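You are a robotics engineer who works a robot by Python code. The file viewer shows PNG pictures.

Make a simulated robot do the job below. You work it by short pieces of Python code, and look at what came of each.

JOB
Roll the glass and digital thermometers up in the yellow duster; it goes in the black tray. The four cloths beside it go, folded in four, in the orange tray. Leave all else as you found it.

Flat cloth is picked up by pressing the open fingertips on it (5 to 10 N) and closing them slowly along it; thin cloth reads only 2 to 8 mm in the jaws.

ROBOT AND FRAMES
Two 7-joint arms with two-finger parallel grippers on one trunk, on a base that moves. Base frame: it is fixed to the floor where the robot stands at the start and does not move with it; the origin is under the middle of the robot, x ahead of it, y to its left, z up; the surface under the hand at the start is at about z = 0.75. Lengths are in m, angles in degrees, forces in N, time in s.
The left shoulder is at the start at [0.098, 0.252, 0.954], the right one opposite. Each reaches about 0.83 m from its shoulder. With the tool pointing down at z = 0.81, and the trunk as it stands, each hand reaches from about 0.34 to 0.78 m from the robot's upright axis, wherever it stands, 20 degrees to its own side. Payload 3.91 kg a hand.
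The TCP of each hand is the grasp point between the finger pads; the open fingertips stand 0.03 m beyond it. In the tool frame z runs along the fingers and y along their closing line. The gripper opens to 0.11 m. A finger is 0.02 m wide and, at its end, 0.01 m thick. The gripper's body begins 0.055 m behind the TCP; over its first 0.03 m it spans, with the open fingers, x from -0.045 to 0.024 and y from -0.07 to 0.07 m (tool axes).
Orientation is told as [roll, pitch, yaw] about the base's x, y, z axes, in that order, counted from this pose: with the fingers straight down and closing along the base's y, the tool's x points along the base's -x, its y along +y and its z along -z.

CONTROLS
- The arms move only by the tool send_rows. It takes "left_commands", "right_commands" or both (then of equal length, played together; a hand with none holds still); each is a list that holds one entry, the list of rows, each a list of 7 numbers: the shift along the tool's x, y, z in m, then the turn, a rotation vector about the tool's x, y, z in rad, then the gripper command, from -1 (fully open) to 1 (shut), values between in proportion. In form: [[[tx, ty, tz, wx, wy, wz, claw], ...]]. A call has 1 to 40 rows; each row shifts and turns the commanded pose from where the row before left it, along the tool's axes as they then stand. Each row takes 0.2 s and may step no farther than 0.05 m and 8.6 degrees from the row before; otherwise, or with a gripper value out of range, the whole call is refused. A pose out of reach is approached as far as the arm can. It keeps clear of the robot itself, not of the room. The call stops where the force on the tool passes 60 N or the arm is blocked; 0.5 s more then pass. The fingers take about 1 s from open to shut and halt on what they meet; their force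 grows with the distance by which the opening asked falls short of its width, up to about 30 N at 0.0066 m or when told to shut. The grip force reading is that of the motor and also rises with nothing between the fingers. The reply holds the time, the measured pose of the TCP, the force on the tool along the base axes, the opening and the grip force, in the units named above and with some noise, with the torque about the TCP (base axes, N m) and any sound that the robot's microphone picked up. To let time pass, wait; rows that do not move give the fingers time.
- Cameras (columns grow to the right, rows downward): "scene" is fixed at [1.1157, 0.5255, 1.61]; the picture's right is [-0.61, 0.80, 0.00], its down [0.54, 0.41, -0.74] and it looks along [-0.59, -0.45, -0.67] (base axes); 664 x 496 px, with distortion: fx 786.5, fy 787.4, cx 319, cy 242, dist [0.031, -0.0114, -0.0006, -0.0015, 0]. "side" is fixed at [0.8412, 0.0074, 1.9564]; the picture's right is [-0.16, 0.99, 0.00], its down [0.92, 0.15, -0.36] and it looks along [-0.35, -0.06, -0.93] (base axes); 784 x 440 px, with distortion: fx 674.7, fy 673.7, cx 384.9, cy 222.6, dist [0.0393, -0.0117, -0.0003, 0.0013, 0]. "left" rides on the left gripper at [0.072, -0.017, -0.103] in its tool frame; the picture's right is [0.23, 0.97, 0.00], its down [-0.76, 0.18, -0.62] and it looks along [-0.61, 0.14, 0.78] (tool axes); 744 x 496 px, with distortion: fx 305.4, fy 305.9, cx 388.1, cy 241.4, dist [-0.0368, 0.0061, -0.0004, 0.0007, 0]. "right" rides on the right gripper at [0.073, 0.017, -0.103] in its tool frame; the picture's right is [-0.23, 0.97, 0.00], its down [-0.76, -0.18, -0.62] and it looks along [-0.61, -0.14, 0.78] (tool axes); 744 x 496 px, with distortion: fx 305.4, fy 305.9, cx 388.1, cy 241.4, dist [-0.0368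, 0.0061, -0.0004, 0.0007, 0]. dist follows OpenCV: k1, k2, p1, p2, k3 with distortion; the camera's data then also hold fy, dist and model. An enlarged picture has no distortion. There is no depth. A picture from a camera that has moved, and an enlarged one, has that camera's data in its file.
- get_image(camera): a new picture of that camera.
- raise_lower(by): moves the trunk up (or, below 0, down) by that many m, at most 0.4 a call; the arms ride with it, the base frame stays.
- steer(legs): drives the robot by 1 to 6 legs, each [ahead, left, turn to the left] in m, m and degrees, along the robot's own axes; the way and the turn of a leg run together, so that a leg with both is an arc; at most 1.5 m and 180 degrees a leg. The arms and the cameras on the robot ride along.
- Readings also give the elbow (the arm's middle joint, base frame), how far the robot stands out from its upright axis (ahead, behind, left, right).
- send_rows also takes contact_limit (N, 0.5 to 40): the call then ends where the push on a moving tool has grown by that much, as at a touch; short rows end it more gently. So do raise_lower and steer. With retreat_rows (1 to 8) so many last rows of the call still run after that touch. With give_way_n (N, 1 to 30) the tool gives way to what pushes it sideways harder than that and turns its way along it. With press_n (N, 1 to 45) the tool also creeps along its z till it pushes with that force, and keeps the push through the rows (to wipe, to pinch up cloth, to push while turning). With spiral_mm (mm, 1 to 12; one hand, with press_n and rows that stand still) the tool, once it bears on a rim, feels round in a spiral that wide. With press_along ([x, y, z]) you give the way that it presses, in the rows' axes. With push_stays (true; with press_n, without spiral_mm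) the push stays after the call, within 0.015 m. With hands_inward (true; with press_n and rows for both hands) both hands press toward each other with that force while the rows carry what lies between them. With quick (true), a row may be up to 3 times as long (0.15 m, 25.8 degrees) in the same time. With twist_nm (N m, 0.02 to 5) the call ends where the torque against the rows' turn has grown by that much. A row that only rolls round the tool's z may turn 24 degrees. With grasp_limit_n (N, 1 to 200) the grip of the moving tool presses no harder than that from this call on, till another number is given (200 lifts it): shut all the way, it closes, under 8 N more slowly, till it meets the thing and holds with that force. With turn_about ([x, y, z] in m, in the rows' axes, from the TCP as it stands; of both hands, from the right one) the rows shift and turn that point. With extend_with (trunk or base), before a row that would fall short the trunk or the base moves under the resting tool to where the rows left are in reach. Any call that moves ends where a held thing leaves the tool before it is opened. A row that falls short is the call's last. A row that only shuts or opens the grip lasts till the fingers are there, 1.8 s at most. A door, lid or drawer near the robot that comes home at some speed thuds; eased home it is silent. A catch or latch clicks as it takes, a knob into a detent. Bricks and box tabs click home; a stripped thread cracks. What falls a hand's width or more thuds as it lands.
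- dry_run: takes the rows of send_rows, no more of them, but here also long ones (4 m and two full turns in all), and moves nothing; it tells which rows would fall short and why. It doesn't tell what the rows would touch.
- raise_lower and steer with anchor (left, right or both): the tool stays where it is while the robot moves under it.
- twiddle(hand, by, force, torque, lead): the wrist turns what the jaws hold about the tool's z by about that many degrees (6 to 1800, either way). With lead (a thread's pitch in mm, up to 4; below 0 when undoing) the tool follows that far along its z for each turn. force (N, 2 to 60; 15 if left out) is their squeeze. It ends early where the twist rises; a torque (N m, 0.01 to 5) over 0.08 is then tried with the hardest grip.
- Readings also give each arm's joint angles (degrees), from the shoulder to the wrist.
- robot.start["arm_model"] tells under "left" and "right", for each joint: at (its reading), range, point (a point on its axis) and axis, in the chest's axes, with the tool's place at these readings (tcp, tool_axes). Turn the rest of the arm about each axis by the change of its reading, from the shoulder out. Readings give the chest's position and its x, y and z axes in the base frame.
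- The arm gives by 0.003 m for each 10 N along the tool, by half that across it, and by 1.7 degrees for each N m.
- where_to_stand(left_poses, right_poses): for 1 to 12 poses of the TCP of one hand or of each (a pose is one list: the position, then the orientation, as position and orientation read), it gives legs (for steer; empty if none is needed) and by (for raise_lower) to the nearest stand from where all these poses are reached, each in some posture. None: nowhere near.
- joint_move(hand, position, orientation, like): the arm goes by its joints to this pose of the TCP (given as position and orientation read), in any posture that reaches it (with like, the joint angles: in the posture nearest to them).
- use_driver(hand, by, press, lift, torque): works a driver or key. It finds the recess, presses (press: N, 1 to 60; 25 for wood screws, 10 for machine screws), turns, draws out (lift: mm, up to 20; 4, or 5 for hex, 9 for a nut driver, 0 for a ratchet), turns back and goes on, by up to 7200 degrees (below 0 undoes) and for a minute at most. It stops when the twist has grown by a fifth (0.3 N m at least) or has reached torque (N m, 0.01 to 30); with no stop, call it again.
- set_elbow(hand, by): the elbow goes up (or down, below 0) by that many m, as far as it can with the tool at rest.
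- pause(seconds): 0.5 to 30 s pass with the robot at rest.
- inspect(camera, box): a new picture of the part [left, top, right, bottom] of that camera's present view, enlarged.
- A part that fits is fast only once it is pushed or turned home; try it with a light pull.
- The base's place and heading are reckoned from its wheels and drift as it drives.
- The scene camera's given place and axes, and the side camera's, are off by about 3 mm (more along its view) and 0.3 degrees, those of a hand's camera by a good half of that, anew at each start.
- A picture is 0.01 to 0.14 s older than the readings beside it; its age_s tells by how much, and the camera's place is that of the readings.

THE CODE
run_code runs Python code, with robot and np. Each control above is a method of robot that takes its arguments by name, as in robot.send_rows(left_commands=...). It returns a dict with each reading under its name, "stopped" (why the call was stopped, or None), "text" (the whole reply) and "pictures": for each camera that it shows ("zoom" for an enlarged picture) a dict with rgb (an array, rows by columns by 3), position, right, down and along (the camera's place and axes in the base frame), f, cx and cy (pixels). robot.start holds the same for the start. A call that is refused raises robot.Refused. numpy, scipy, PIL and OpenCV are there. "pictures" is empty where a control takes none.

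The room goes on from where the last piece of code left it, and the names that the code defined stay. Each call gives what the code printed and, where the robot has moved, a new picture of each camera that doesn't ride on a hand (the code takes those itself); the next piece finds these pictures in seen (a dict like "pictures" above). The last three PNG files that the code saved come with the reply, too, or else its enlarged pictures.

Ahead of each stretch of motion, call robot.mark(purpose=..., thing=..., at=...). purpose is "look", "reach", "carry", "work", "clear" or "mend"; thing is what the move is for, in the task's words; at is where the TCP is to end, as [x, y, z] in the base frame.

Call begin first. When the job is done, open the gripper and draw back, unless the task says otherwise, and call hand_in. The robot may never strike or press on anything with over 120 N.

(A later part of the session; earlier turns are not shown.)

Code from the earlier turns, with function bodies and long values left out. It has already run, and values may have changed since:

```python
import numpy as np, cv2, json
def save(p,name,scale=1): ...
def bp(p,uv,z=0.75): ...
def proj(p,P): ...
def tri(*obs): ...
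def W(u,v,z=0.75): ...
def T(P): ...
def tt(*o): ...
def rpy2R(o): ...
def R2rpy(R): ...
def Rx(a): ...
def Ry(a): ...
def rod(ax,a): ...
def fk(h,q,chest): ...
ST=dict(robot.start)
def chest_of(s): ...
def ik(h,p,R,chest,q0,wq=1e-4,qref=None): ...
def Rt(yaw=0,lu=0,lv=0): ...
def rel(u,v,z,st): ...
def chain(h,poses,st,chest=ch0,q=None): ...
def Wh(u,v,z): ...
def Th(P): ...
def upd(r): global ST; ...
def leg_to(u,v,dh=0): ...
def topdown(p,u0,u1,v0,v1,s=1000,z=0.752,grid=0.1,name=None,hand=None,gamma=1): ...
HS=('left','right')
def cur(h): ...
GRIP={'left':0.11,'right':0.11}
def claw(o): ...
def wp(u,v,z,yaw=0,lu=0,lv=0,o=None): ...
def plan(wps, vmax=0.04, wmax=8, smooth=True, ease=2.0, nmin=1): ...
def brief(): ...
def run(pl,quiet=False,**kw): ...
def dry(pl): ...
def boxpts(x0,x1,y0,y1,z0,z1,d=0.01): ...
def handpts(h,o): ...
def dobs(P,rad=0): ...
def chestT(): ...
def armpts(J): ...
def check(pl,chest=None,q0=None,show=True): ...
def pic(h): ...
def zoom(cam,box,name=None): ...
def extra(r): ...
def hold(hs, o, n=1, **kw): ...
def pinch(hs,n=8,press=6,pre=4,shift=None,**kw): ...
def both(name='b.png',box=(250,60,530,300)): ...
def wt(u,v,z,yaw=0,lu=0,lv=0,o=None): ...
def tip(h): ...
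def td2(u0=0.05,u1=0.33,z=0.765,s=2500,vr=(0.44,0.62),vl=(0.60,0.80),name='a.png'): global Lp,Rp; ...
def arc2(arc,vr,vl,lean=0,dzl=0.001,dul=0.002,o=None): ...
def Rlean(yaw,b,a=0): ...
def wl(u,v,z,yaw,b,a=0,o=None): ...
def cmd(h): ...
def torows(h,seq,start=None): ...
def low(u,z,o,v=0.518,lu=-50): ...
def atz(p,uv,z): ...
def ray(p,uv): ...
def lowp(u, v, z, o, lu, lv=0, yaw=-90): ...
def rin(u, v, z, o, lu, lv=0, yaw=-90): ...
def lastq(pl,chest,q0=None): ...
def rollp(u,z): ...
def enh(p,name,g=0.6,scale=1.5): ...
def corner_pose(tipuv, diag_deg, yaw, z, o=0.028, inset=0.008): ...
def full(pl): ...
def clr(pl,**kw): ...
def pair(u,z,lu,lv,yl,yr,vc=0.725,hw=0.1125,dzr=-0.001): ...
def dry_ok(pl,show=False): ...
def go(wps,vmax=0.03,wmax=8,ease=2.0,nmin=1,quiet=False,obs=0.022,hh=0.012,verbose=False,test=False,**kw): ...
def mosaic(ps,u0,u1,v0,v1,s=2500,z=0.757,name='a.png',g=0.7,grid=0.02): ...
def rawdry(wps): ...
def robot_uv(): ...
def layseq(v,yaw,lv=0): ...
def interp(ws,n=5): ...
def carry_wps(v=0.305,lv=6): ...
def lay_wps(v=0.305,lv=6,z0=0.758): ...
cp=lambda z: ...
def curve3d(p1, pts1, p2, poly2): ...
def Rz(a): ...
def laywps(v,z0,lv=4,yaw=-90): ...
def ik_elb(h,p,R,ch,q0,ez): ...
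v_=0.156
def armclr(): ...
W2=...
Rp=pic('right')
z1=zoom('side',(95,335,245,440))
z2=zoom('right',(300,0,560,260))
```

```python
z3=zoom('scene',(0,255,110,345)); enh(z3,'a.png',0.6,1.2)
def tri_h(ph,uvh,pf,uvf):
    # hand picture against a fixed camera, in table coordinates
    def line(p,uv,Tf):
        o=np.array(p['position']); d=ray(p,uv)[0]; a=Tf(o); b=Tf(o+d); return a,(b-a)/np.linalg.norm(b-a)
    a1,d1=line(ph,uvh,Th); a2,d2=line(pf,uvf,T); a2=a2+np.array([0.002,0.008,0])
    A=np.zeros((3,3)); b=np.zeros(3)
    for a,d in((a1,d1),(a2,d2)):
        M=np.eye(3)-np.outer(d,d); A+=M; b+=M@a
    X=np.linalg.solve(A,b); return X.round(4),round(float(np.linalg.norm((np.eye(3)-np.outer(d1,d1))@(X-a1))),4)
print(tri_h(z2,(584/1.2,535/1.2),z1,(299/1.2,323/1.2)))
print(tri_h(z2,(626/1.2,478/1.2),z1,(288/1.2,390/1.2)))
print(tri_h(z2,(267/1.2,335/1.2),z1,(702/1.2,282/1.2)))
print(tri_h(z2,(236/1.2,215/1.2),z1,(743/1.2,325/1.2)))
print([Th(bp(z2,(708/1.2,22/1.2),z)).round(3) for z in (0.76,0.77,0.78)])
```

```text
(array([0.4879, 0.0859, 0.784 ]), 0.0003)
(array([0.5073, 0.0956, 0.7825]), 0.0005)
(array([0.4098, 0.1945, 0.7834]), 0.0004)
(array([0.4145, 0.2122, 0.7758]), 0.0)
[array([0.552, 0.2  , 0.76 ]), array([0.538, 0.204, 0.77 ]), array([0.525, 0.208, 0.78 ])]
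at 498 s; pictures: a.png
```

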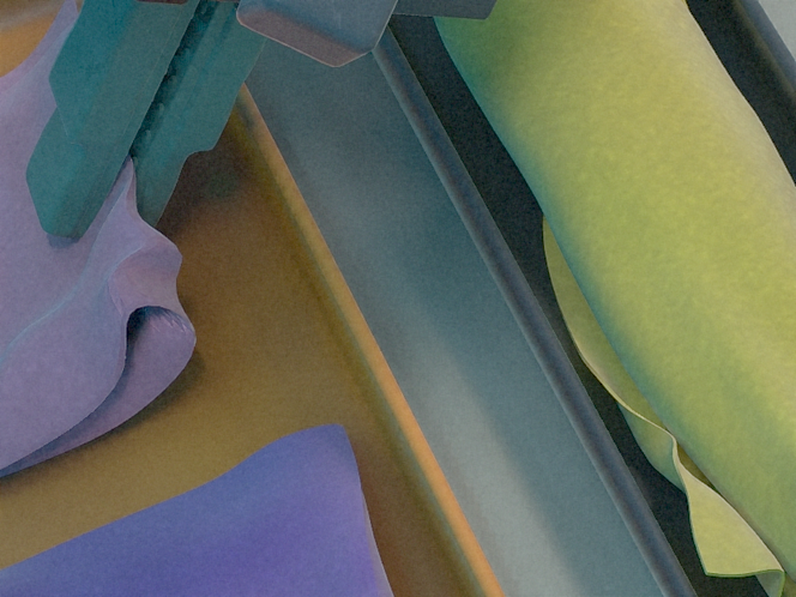

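```python
robot.mark(purpose='mend',thing='pink cloth: corner curled under, lay it again',at=list(map(float,Wh(0.54,0.16,0.92))))
W3=[wt(0.436,0.16,0.81,-90,-38,7,0),wt(0.47,0.158,0.865,-90,-48,5,0),wt(0.515,0.156,0.902,-90,-56,4,0),wt(0.565,0.156,0.905,-90,-60,4,0)]
r=go({'right':W3},vmax=0.02,verbose=True); armclr()
Rp=pic('right'); enh(Rp,'a.png',0.7,1.4)
z2=zoom('right',(180,20,440,280)); enh(z2,'c.png',0.7,1.2)
z1=zoom('side',(60,335,210,440)); enh(z1,'b.png',0.7,1.2)
```

```text
right hand {} arm {'straw': 0.044, 'counter': 0.072} zmin 0.777 ikerr 0.0000 qmin [ 146.   22. -121.   57. -117.   39.  -31.] qmax [ 152.   32. -117.   84. -103.   58.  -24.]
left hand {} arm {} zmin 0.960 ikerr 0.0000 qmin [ 152.   47.  -82.  105.  113. -110.  108.] qmax [ 152.   47.  -82.  105.  113. -110.  108.]
hand-hand 0.363

rows 12 t 500.8
L uvz [0.1653 0.6366 0.9901] rpy [ 0.2 -0.3 45.1] F [0.5, 0.2, 0.4] open 0.0283 grip 0.1 q [ 152   47  -82  105  113 -110  108] elb [0.01 0.88 1.07]
R uvz [0.5391 0.1577 0.9205] rpy [ 60.1  -2.  -93.6] F [-1.0, 0.1, -0.2] open 0.0028 grip 30.0 q [ 143   23 -112   57 -119   41  -32] elb [0.1  0.04 1.03]
[{}, {'straw': 0.077, 'counter': 0.076}]
at 501 s; pictures: scene, side, a.png, c.png, b.png
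```

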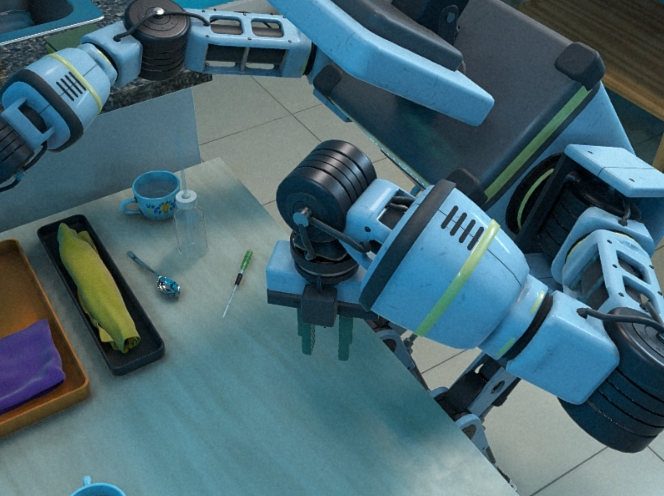

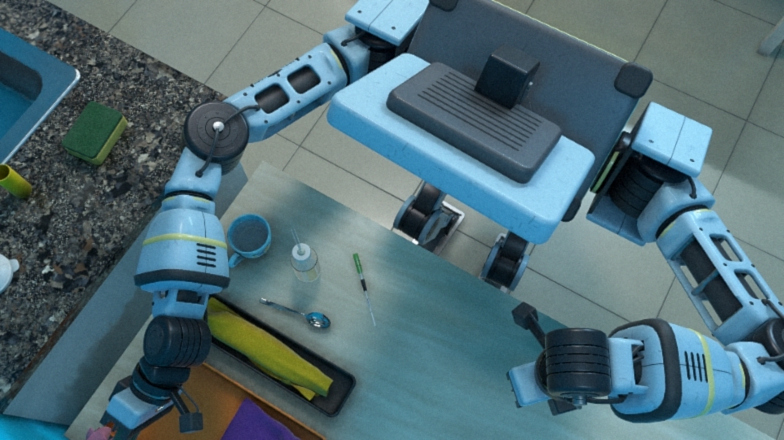

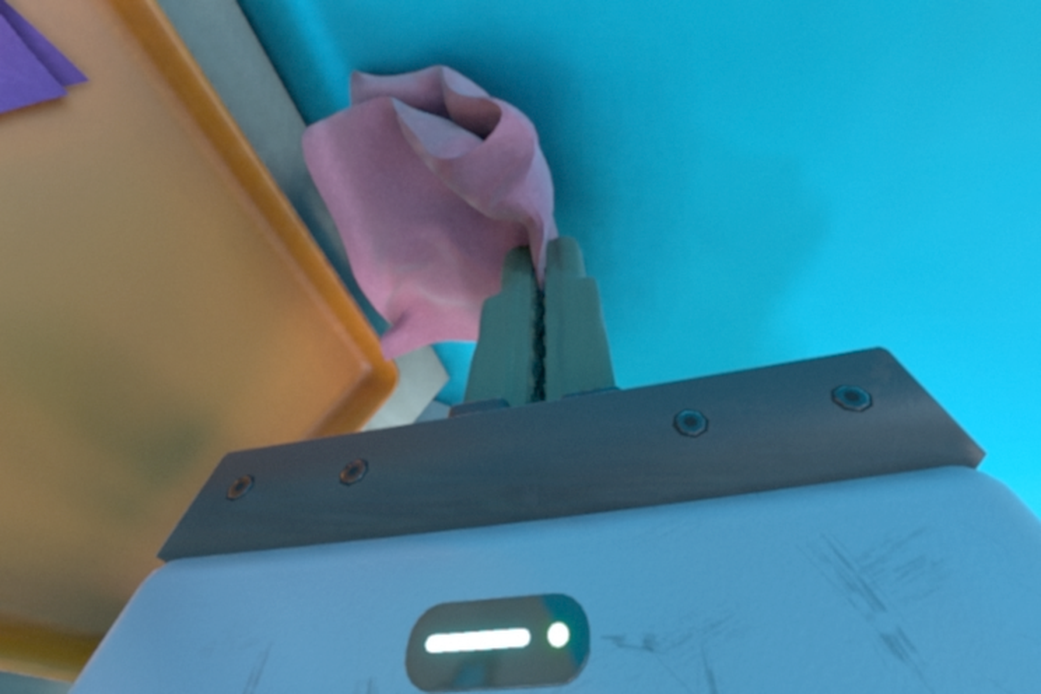

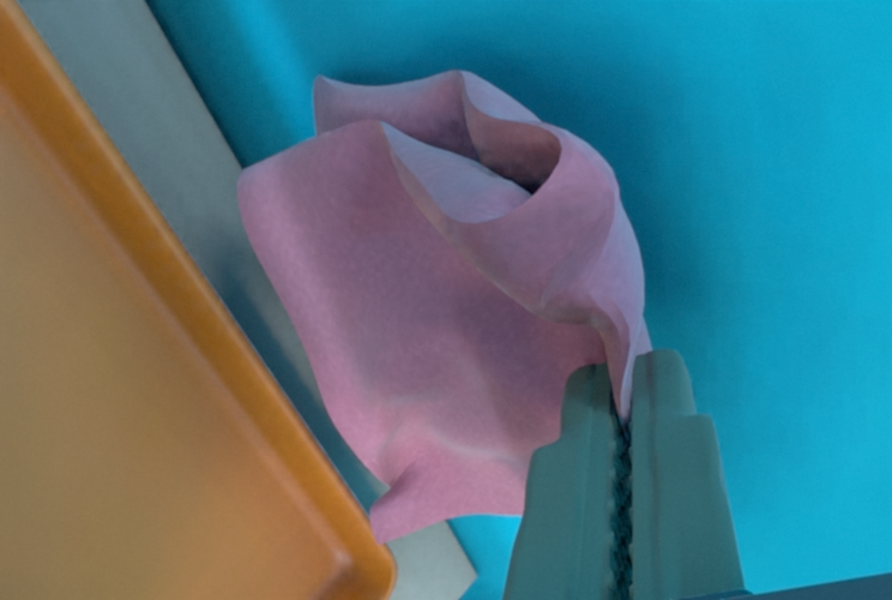

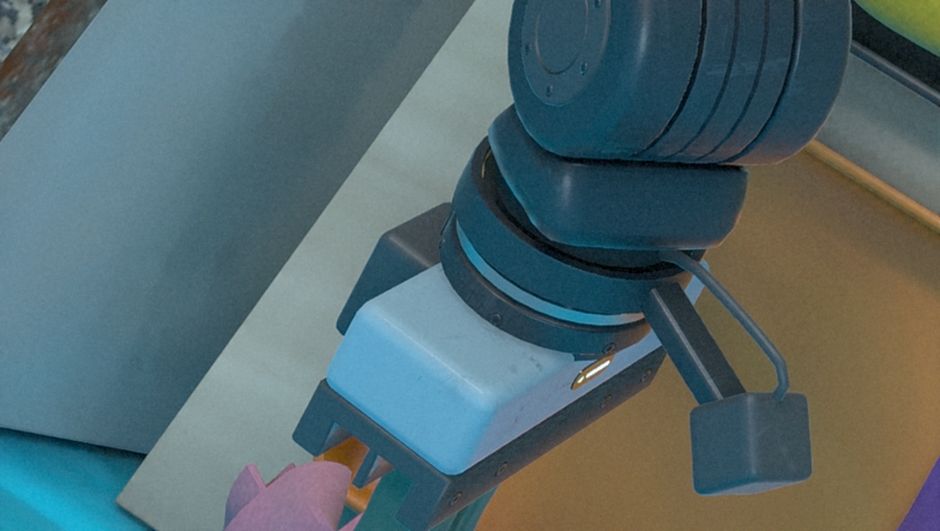

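```python
tp=tip('right')
for px in [(240,180),(320,400),(378,540),(316,78)]:
    print(px,[(Th(bp(z2,(px[0]/1.2,px[1]/1.2),z)).round(3).tolist(),round(float(np.linalg.norm(Th(bp(z2,(px[0]/1.2,px[1]/1.2),z))-tp)),3)) for z in (0.79,0.80,0.81,0.82)])
print('rim outer',[Th(bp(z2,(x/1.2,y/1.2),0.778)).round(3) for x,y in [(20,0),(215,290),(385,545)]])
print('table back',[Th(bp(z2,(x/1.2,y/1.2),0.754)).round(3) for x,y in [(147,0),(240,165),(478,580)]])
```

```text
(240, 180) [([0.577, 0.204, 0.79], 0.126), ([0.571, 0.206, 0.8], 0.117), ([0.565, 0.207, 0.81], 0.109), ([0.559, 0.209, 0.82], 0.101)]
(320, 400) [([0.562, 0.143, 0.79], 0.116), ([0.557, 0.148, 0.8], 0.106), ([0.552, 0.153, 0.81], 0.096), ([0.547, 0.158, 0.82], 0.087)]
(378, 540) [([0.552, 0.09, 0.79], 0.134), ([0.548, 0.098, 0.8], 0.122), ([0.543, 0.105, 0.81], 0.11), ([0.538, 0.113, 0.82], 0.099)]
(316, 78) [([0.614, 0.217, 0.79], 0.14), ([0.607, 0.219, 0.8], 0.13), ([0.599, 0.22, 0.81], 0.12), ([0.591, 0.221, 0.82], 0.111)]
rim outer [array([0.56 , 0.249, 0.778]), array([0.56 , 0.181, 0.778]), array([0.559, 0.077, 0.778])]
table back [array([0.601, 0.244, 0.754]), array([0.601, 0.201, 0.754]), array([0.601, 0.   , 0.754])]
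at 501 s; pictures: none, as the robot has not moved
```

```python
r=go({'right':[wt(0.577,0.156,0.895,-83,-61,4,0),wt(0.578,0.156,0.868,-83,-61,4,0)]},vmax=0.010,ease=1.5,verbose=True); armclr()
z2=zoom('right',(180,20,440,280)); enh(z2,'c.png',0.7,1.2)
```

```text
right hand {} arm {'straw': 0.071, 'counter': 0.061} zmin 0.857 ikerr 0.0000 qmin [ 140.   21. -114.   53. -122.   37.  -38.] qmax [ 143.   23. -112.   56. -118.   41.  -34.]
left hand {} arm {} zmin 0.960 ikerr 0.0000 qmin [ 152.   47.  -82.  105.  113. -110.  108.] qmax [ 152.   47.  -82.  105.  113. -110.  108.]
hand-hand 0.409

rows 6 t 503.3
L uvz [0.1652 0.6367 0.9901] rpy [ 0.2 -0.3 45.1] F [0.5, 0.4, 0.4] open 0.0283 grip 0.1 q [ 152   47  -82  105  113 -110  108] elb [0.01 0.88 1.06]
R uvz [0.5523 0.1586 0.8825] rpy [ 61.   -8.  -90.3] F [-0.9, 0.2, 0.0] open 0.0028 grip 29.8 q [ 140   21 -116   53 -121   36  -34] elb [0.1  0.05 1.01]
[{}, {'straw': 0.071, 'counter': 0.065}]
at 503 s; pictures: scene, side, c.png
```

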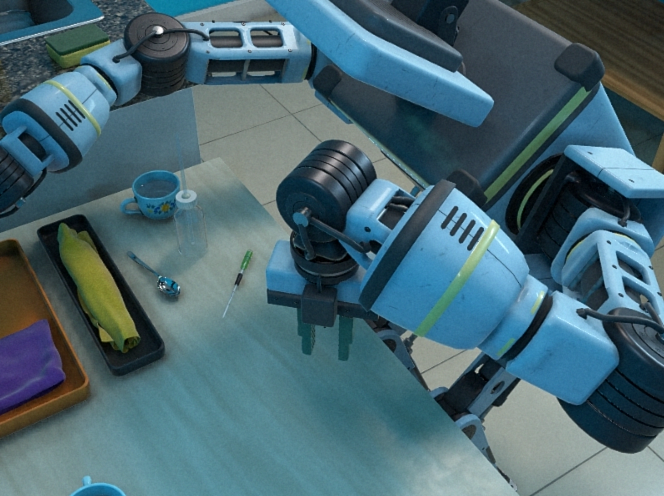

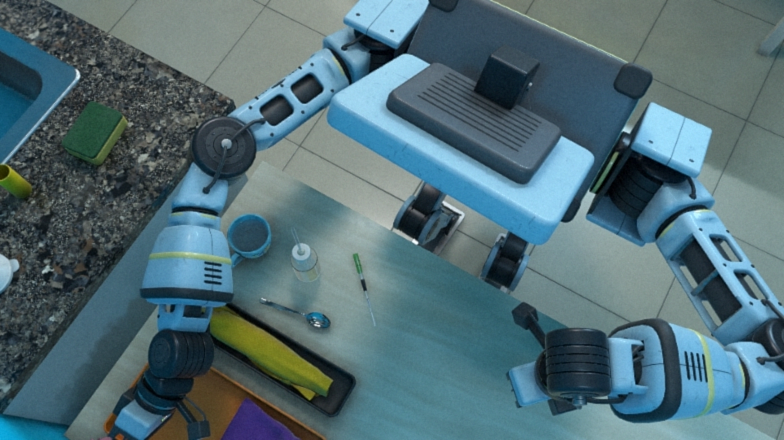

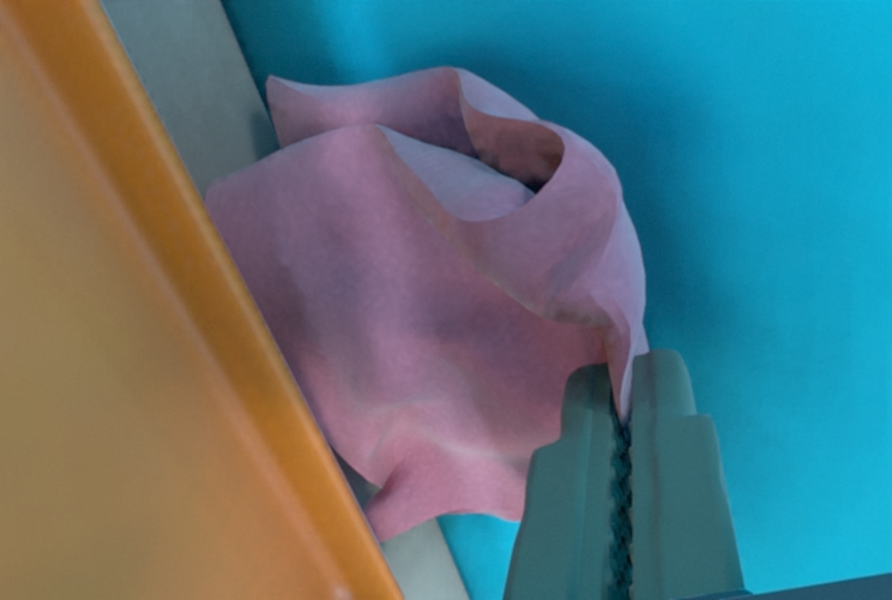

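```python
W4=[wt(0.570,0.156,0.859,-85,-60,4,0),wt(0.545,0.156,0.848,-88,-56,4,0),wt(0.51,0.156,0.828,-90,-50,4,0),wt(0.478,0.157,0.807,-90,-44,4,0),wt(0.45,0.158,0.79,-90,-38,6,0),wt(0.432,0.158,0.778,-90,-33,7,0)]
r=go({'right':W4},vmax=0.014,ease=2,verbose=True); armclr()
z1=zoom('side',(95,335,245,440)); enh(z1,'a.png',0.7,1.2)
topdown(z1,0.36,0.6,0.02,0.28,s=3000,z=0.765,grid=0.02,name='b.png',gamma=0.7)
z2=zoom('right',(300,0,560,260)); enh(z2,'c.png',0.7,1.2)
```

```text
right hand {} arm {'straw': 0.05, 'counter': 0.061} zmin 0.772 ikerr 0.0000 qmin [ 140.   21. -118.   54. -122.   36.  -33.] qmax [ 145.   31. -116.   81. -105.   59.  -27.]
left hand {} arm {} zmin 0.960 ikerr 0.0000 qmin [ 152.   47.  -82.  105.  113. -110.  108.] qmax [ 152.   47.  -82.  105.  113. -110.  108.]
hand-hand 0.378

rows 14 t 506.5
L uvz [0.1653 0.6367 0.99  ] rpy [ 0.2 -0.3 45.2] F [0.5, 0.2, 0.4] open 0.0283 grip 0.1 q [ 152   47  -82  105  113 -110  108] elb [0.01 0.88 1.06]
R uvz [0.4155 0.1608 0.8036] rpy [ 32.8  -5.8 -93.6] F [-0.8, 0.0, -0.3] open 0.0028 grip 29.6 q [ 144   31 -117   80 -104   60  -32] elb [ 0.08 -0.    1.03]
[{}, {'straw': 0.051, 'cap': 0.095, 'counter': 0.062}]
at 507 s; pictures: scene, side, a.png, b.png, c.png
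```

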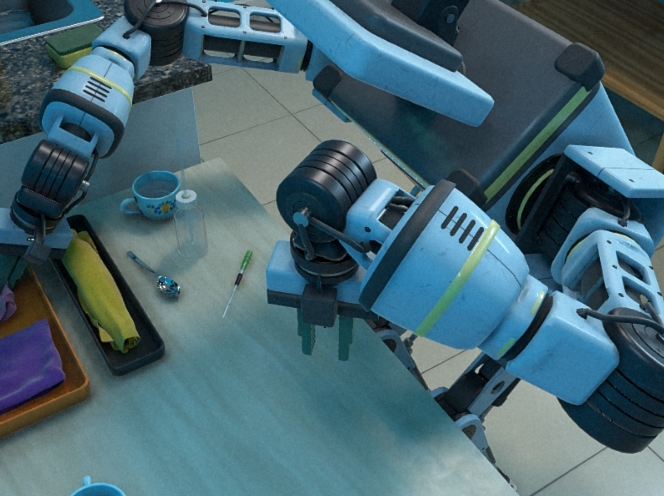

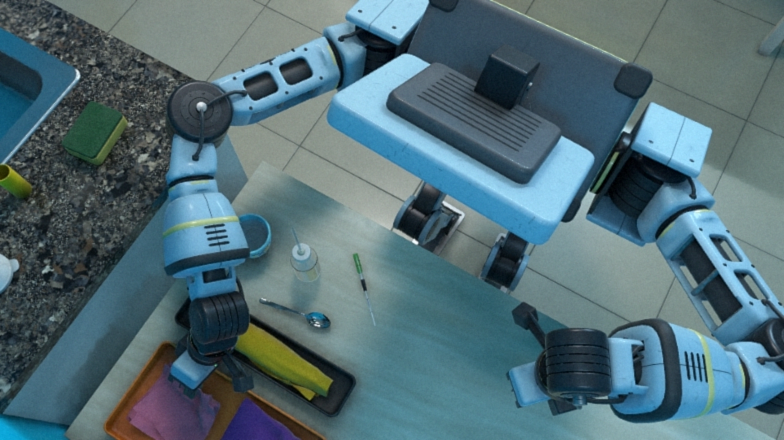

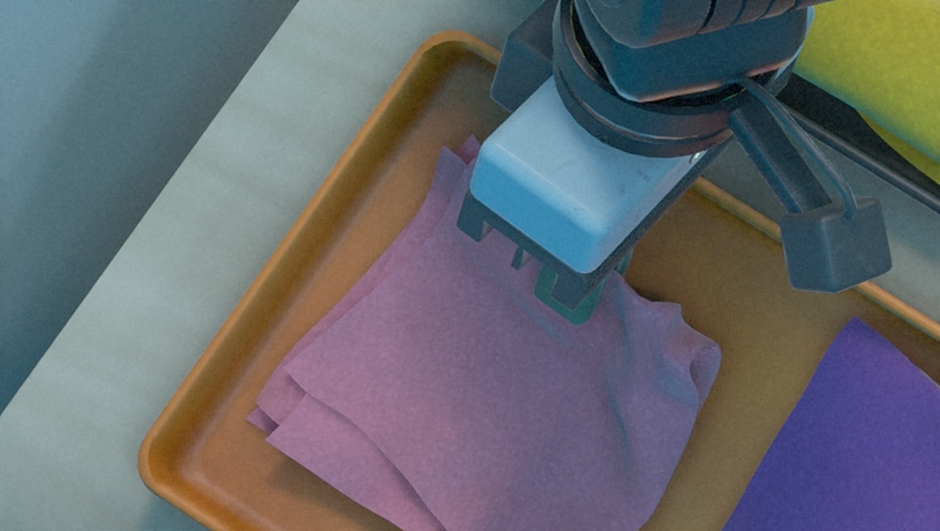

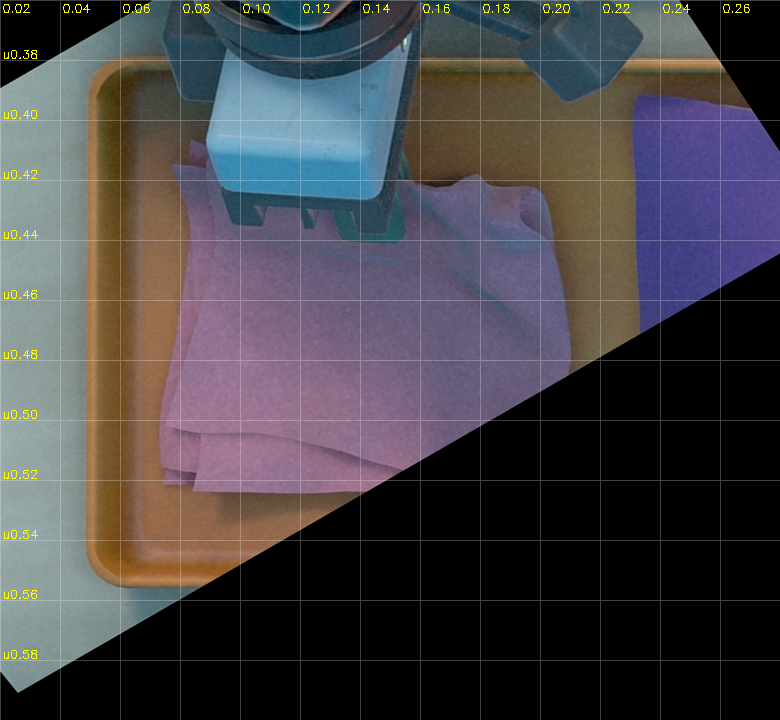

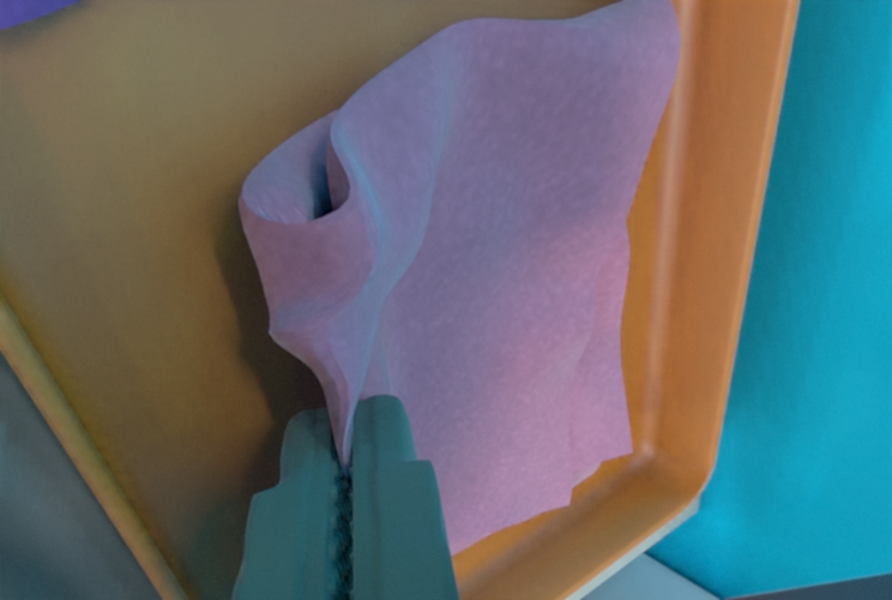

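```python
robot.mark(purpose='clear',thing='pink cloth',at=list(map(float,Wh(0.36,0.2,0.98))))
r=go({'right':[wt(0.428,0.158,0.781,-90,-33,7,0.022)]},vmax=0.01,ease=0,nmin=3,quiet=True)
r=go({'right':[wt(0.412,0.158,0.794,-90,-32,7,0.022),wt(0.398,0.158,0.83,-90,-30,6,0.024),wt(0.392,0.17,0.89,-90,-28,5,0.028),wt(0.38,0.2,0.96,-90,-26,5,0.028)]},vmax=0.02,ease=2,verbose=True); armclr()
z1=zoom('side',(95,335,245,440)); enh(z1,'a.png',0.7,1.2)
Rp=pic('right'); enh(Rp,'b.png',0.7,1.4)
z3=zoom('scene',(0,235,130,345)); enh(z3,'c.png',0.6,1.2)
```

```text
right hand {} arm {'straw': 0.046, 'counter': 0.063} zmin 0.772 ikerr 0.0000 qmin [ 146.   28. -117.   77. -105.   61.  -42.] qmax [ 160.   35. -107.   87.  -85.   81.  -30.]
left hand {} arm {} zmin 0.960 ikerr 0.0000 qmin [ 152.   47.  -82.  105.  113. -110.  108.] qmax [ 152.   47.  -82.  105.  113. -110.  108.]
hand-hand 0.299

rows 12 t 510.6
L uvz [0.1652 0.6367 0.9901] rpy [ 0.2 -0.3 45.1] F [0.6, 0.3, 0.2] open 0.0283 grip 0.1 q [ 152   47  -82  105  113 -110  108] elb [0.01 0.88 1.06]
R uvz [0.3667 0.2026 0.9868] rpy [ 26.1  -4.6 -92.4] F [-1.1, -0.2, -0.3] open 0.0277 grip 0.2 q [ 156   28 -100   77  -90   85  -42] elb [0.06 0.01 1.1 ]
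[{}, {}]
at 511 s; pictures: scene, side, a.png, b.png, c.png
```

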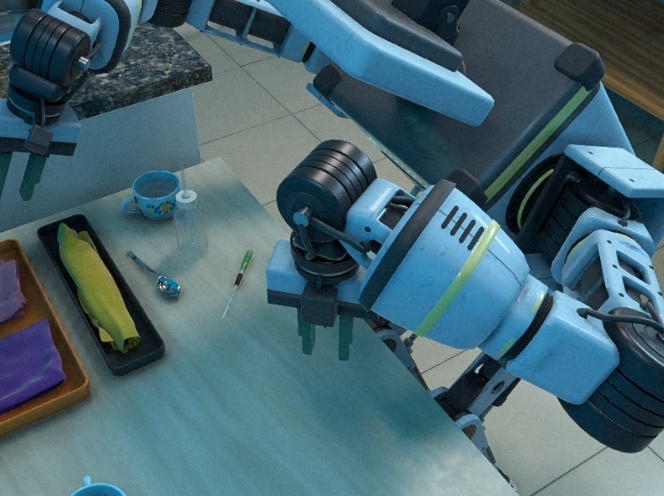

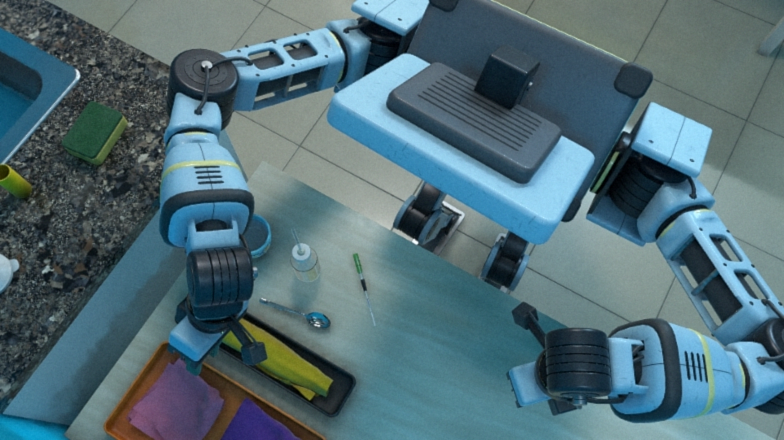

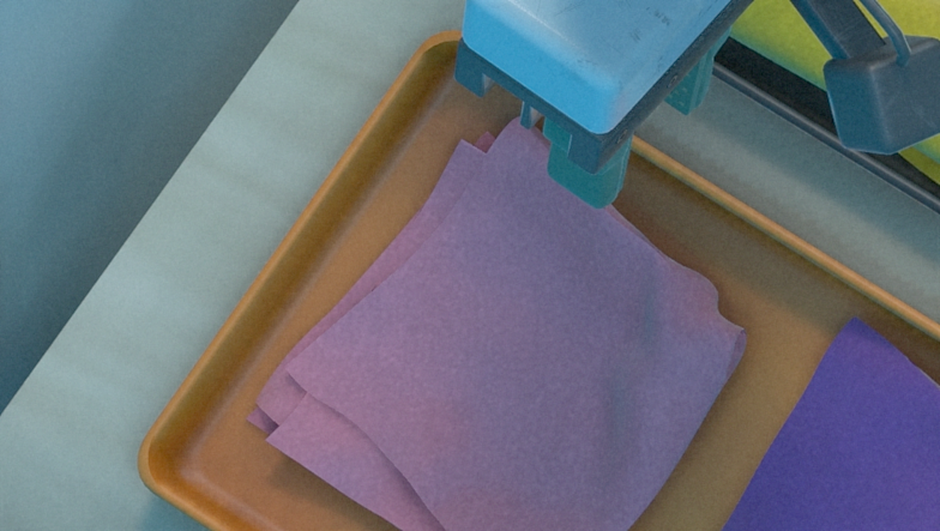

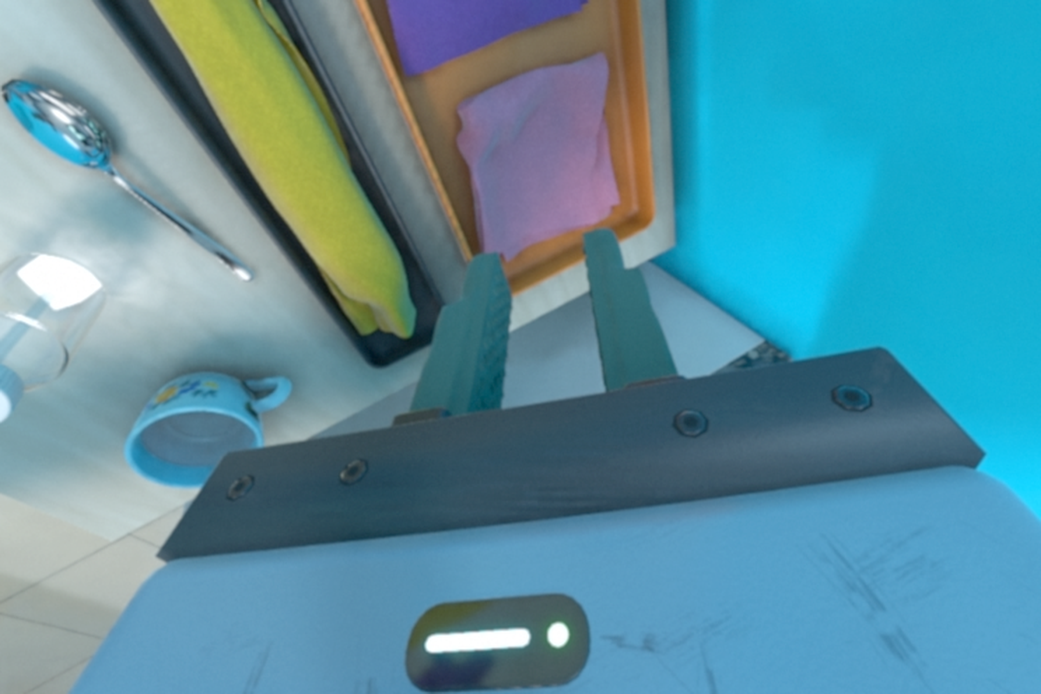

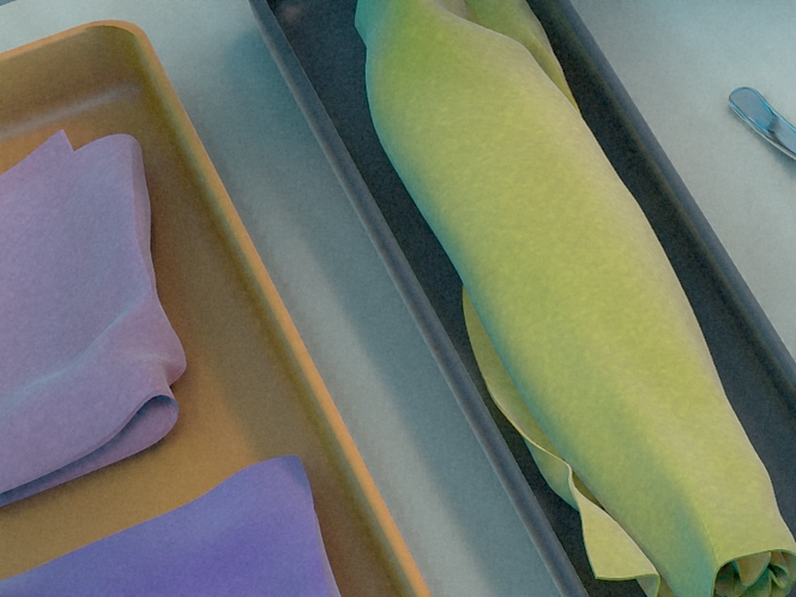

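```python
z2=zoom('right',(310,20,470,200)); enh(z2,'a.png',0.7,1.3)
z4=zoom('right',(260,0,480,110)); enh(z4,'b.png',0.7,1.3)
topdown(z2,0.36,0.6,0.04,0.30,s=3000,z=0.768,grid=0.02,name='c.png',gamma=0.8)
```

```text
at 511 s; pictures: a.png, b.png, c.png
```

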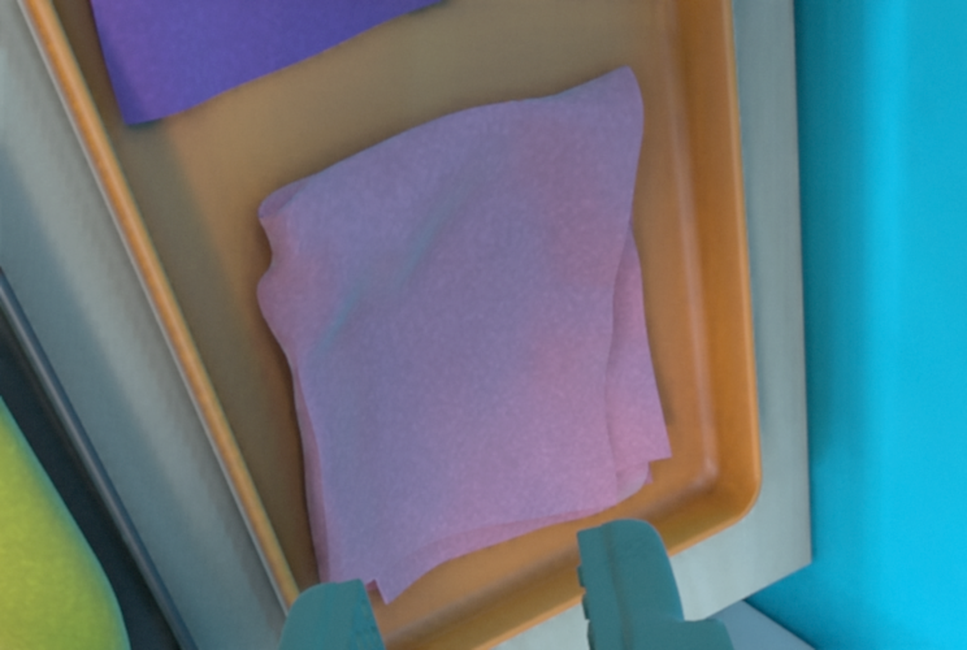

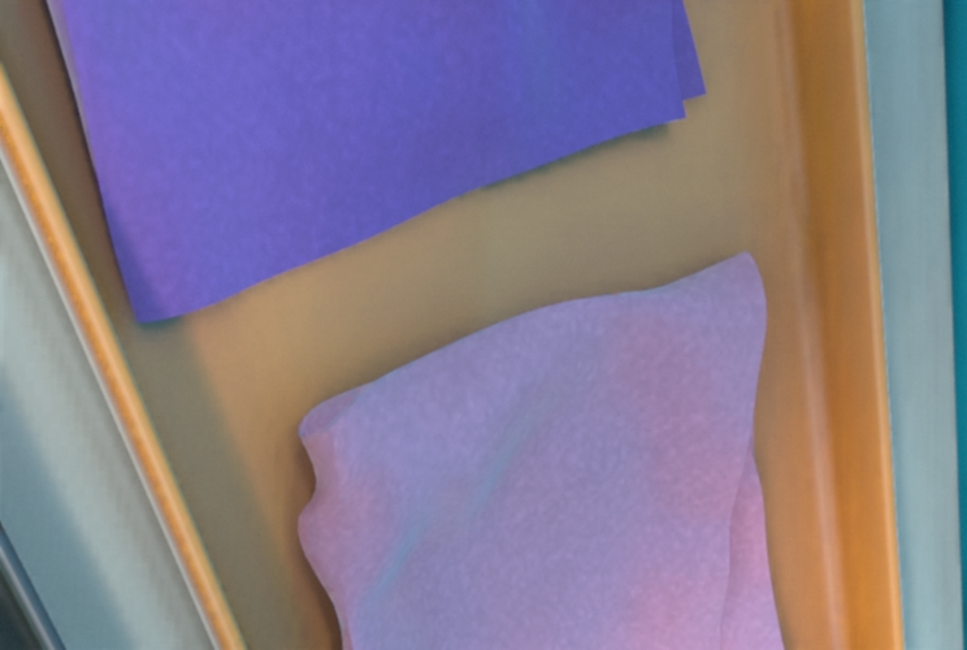

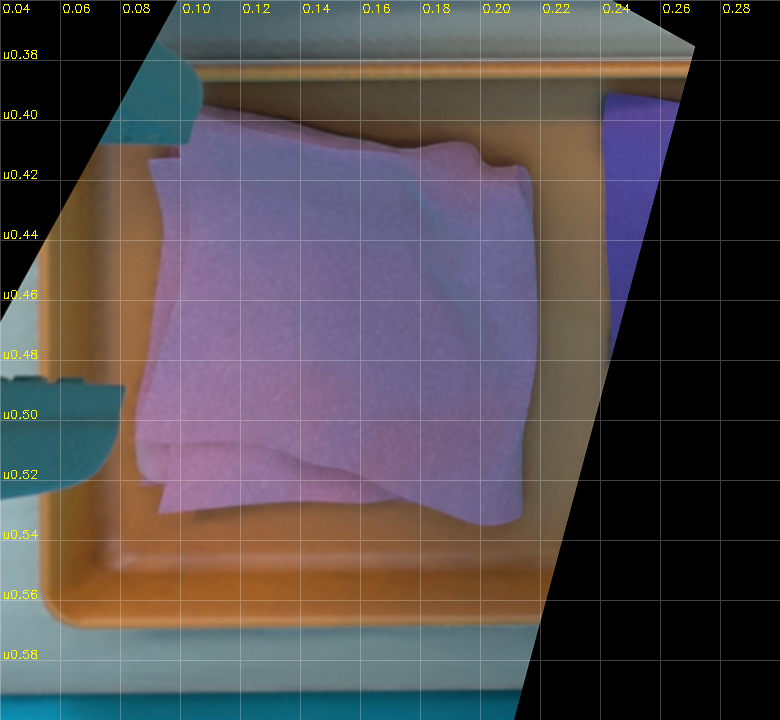

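```python
def drive_check(u,v):
    cpT,cRT=chestT(); ru=robot_uv(); res={}
    for s in np.linspace(0,1,13):
        dd=np.array([(u-ru[0])*s,(v-ru[1])*s,0])
        for h in HS:
            q=np.array(ST[h+'_joint angles']); pp,RR,J,_=fk(h,q,(cpT+dd,cRT))
            d=dobs(*armpts(J)); d2=dobs(handpts(h,GRIP[h])@RR.T+pp)
            for k in d: res[(h,k)]=min(res.get((h,k),9),d[k],d2[k])
    print({k:round(x,3) for k,x in res.items() if x<0.12}); return min(res.values())
m=drive_check(-0.365,0.76)
assert m>0.05
robot.mark(purpose='reach',thing='pale cloth',at=list(map(float,Wh(0.235,1.135,0.79))))
r=upd(robot.steer(legs=[leg_to(-0.365,0.76)])); extra(r); brief(); print(robot_uv(),ST['robot x, y, heading'])
Lp=pic('left'); enh(Lp,'a.png',0.7,1.4)
zg=zoom('left',(330,160,570,320)); enh(zg,'b.png',0.6,1.4)
Rp=pic('right'); enh(Rp,'c.png',0.7,1.4)
```

```text
{('right', 'straw'): 0.093, ('right', 'mug'): 0.118, ('right', 'counter'): 0.103}
L uvz [0.1048 1.01   0.9901] rpy [ 0.1 -0.3 45.9] F [0.5, 0.3, 0.3] open 0.0283 grip 0.0 q [ 152   47  -82  105  113 -110  108] elb [-0.05  1.25  1.06]
R uvz [0.3127 0.579  0.9871] rpy [ 26.1  -4.6 -91.6] F [-1.0, 0.1, -0.2] open 0.0277 grip 0.1 q [ 156   28 -100   77  -90   85  -42] elb [0.01 0.39 1.1 ]
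[-0.3651  0.7672] [0.2248, 0.5131, -19.3]
at 514 s; pictures: scene, side, a.png, b.png, c.png
```

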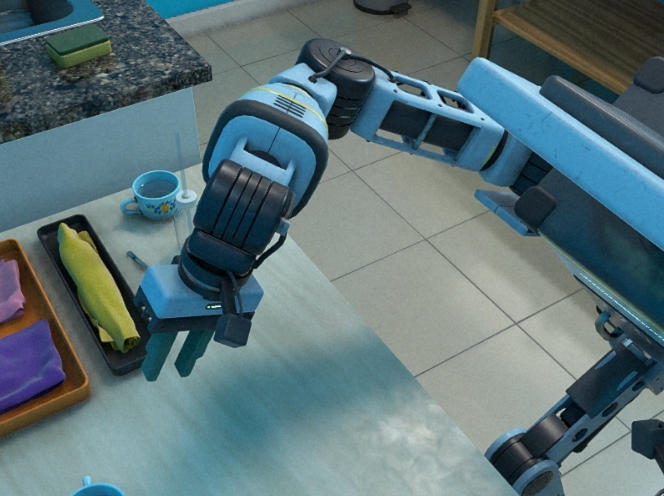

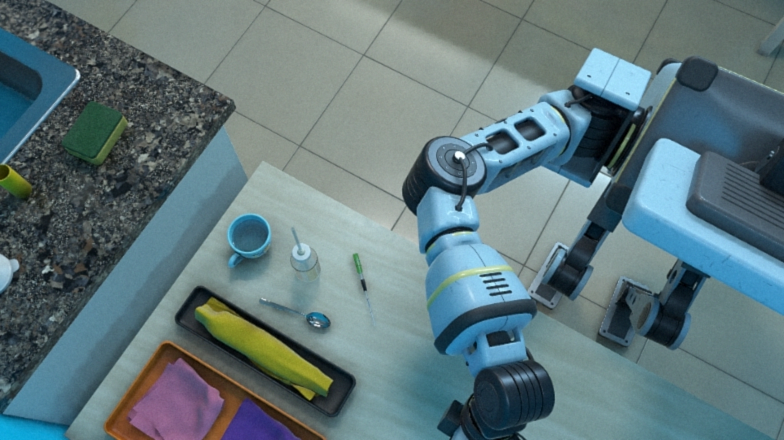

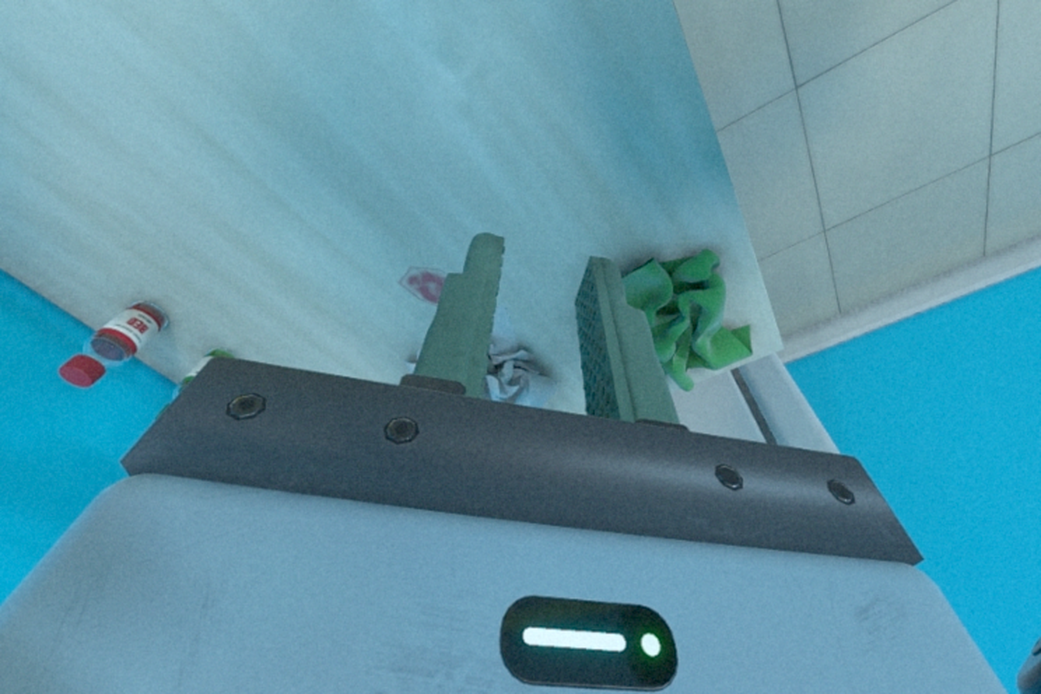

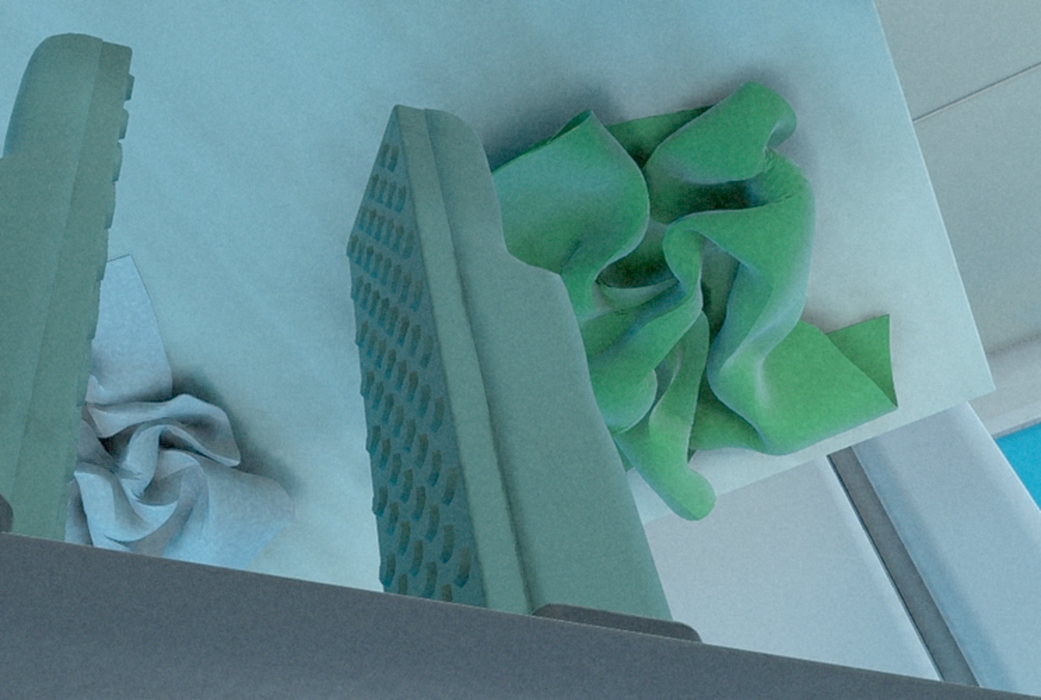

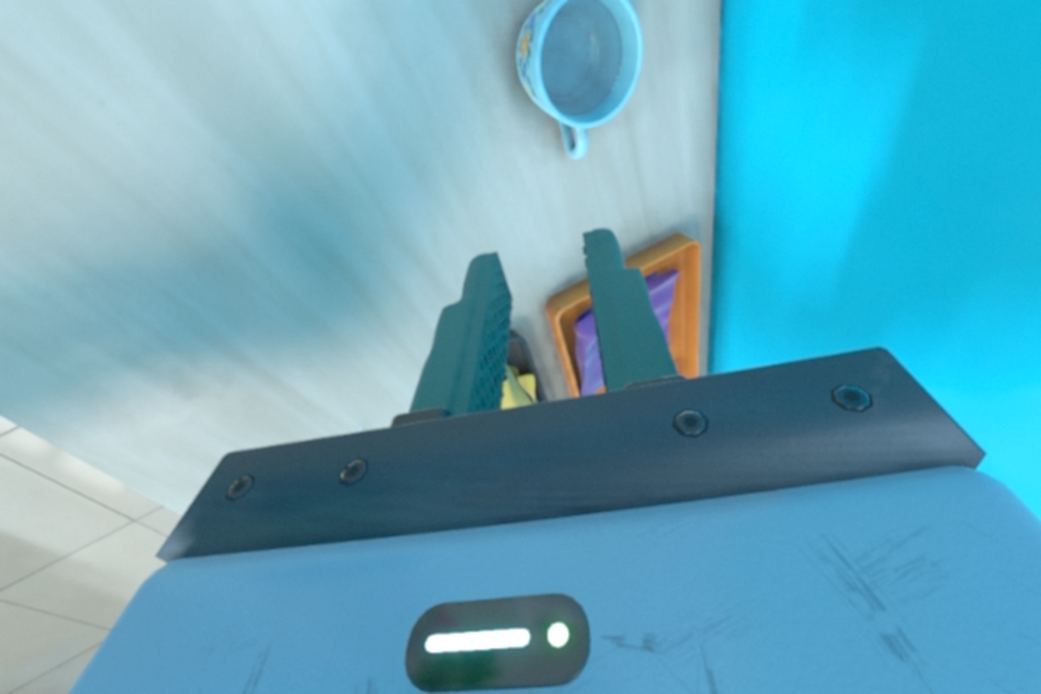

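```python
f_=lambda p,x,y,s,z: Th(bp(p,(x/s,y/s),z)).round(4)
print('front',[f_(Lp,x,y,1.4,0.754) for x,y in [(673,0),(718,131),(781,350)]])
print('back',[f_(Lp,x,y,1.4,0.754) for x,y in [(0,269),(178,384)]],[f_(Rp,x,y,1.4,0.754) for x,y in [(721,0),(709,375)]])
print('left edge',[f_(zg,x,y,1.4,0.754) for x,y in [(994,389),(720,496)]])
print('pale corner',f_(zg,131,255,1.4,0.756),f_(zg,172,385,1.4,0.756),f_(zg,108,261,1.4,0.756))
o=Th(np.array(zg['position'])); print('cam',o)
for name,(x,y) in dict(front1=(968,402),front2=(1041,505),gap1=(840,452),gap2=(955,680)).items():
    d=Th(np.array(zg['position'])+ray(zg,(x/1.4,y/1.4))[0])-o
    print(name,[(o+d*(vv-o[1])/d[1]).round(3).tolist() for vv in (1.34,1.40,1.5)])
print('green',[f_(zg,x,y,1.4,z) for x,y,z in [(889,315,0.756),(897,405,0.756),(590,110,0.78),(710,105,0.756),(690,448,0.756)]])
```

```text
front [array([-0.005 ,  0.9877,  0.754 ]), array([-0.0061,  1.0786,  0.754 ]), array([-0.0009,  1.324 ,  0.754 ])]
back [array([0.6033, 0.8462, 0.754 ]), array([0.6014, 1.0234, 0.754 ])] [array([0.6032, 0.5962, 0.754 ]), array([0.615 , 0.1189, 0.754 ])]
left edge [array([-0.0037,  1.3236,  0.754 ]), array([0.0927, 1.3254, 0.754 ])]
pale corner [0.2164 1.1258 0.756 ] [0.2344 1.1769 0.756 ] [0.2239 1.124  0.756 ]
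cam [0.0659 0.9458 1.0939]
front1 [[0.003, 1.34, 0.741], [-0.007, 1.4, 0.687], [-0.023, 1.5, 0.597]]
front2 [[0.001, 1.34, 0.793], [-0.008, 1.4, 0.747], [-0.025, 1.5, 0.67]]
gap1 [[0.049, 1.34, 0.741], [0.046, 1.4, 0.688], [0.042, 1.5, 0.598]]
gap2 [[0.049, 1.34, 0.843], [0.047, 1.4, 0.805], [0.042, 1.5, 0.742]]
green [array([0.0194, 1.2712, 0.756 ]), array([0.0267, 1.3117, 0.756 ]), array([0.0741, 1.1372, 0.78  ]), array([0.0446, 1.1681, 0.756 ]), array([0.094 , 1.2947, 0.756 ])]
at 514 s; pictures: none, as the robot has not moved
```

```python
_dobs0=dobs
def dobs(P,rad=0):
    out=_dobs0(P,rad)
    out['fridge']=float((np.hypot(np.maximum(-0.012-P[:,0],0),np.maximum(1.335-P[:,1],0))-rad).min())
    return out
armclr()
cp_=corner_pose((0.2164,1.1258),28,-62,0.83,o=0.028,inset=0.007)
WL=[wt(0.18,1.08,0.92,-5,0,-3,0.028),cp_]
pl=go({'left':WL+[corner_pose((0.2164,1.1258),28,-62,0.76,o=0.028,inset=0.007)]},vmax=0.03,test=True)
q=check({'left':pl['left']},show=False); print(fk('left',q['left'],chestT())[2][[1,3,5]])
```

```text
[{'fridge': 0.036}, {}]
left hand {} arm {'fridge': 0.018} zmin 0.760 ikerr 0.0000 qmin [ 128.   47.  -87.   79.   90. -112.  -33.] qmax [152.  51. -82. 104. 113. -93. 105.]
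right hand {} arm {} zmin 0.949 ikerr 0.0000 qmin [ 156.   28. -100.   77.  -90.   85.  -42.] qmax [ 156.   28. -100.   77.  -90.   85.  -42.]
hand-hand 0.300

dry 18 every row is in reach

[[-0.2745  1.0186  0.9594]
 [-0.0459  1.2622  0.9621]
 [ 0.2349  1.1356  0.98  ]]
at 514 s; pictures: scene, side
```

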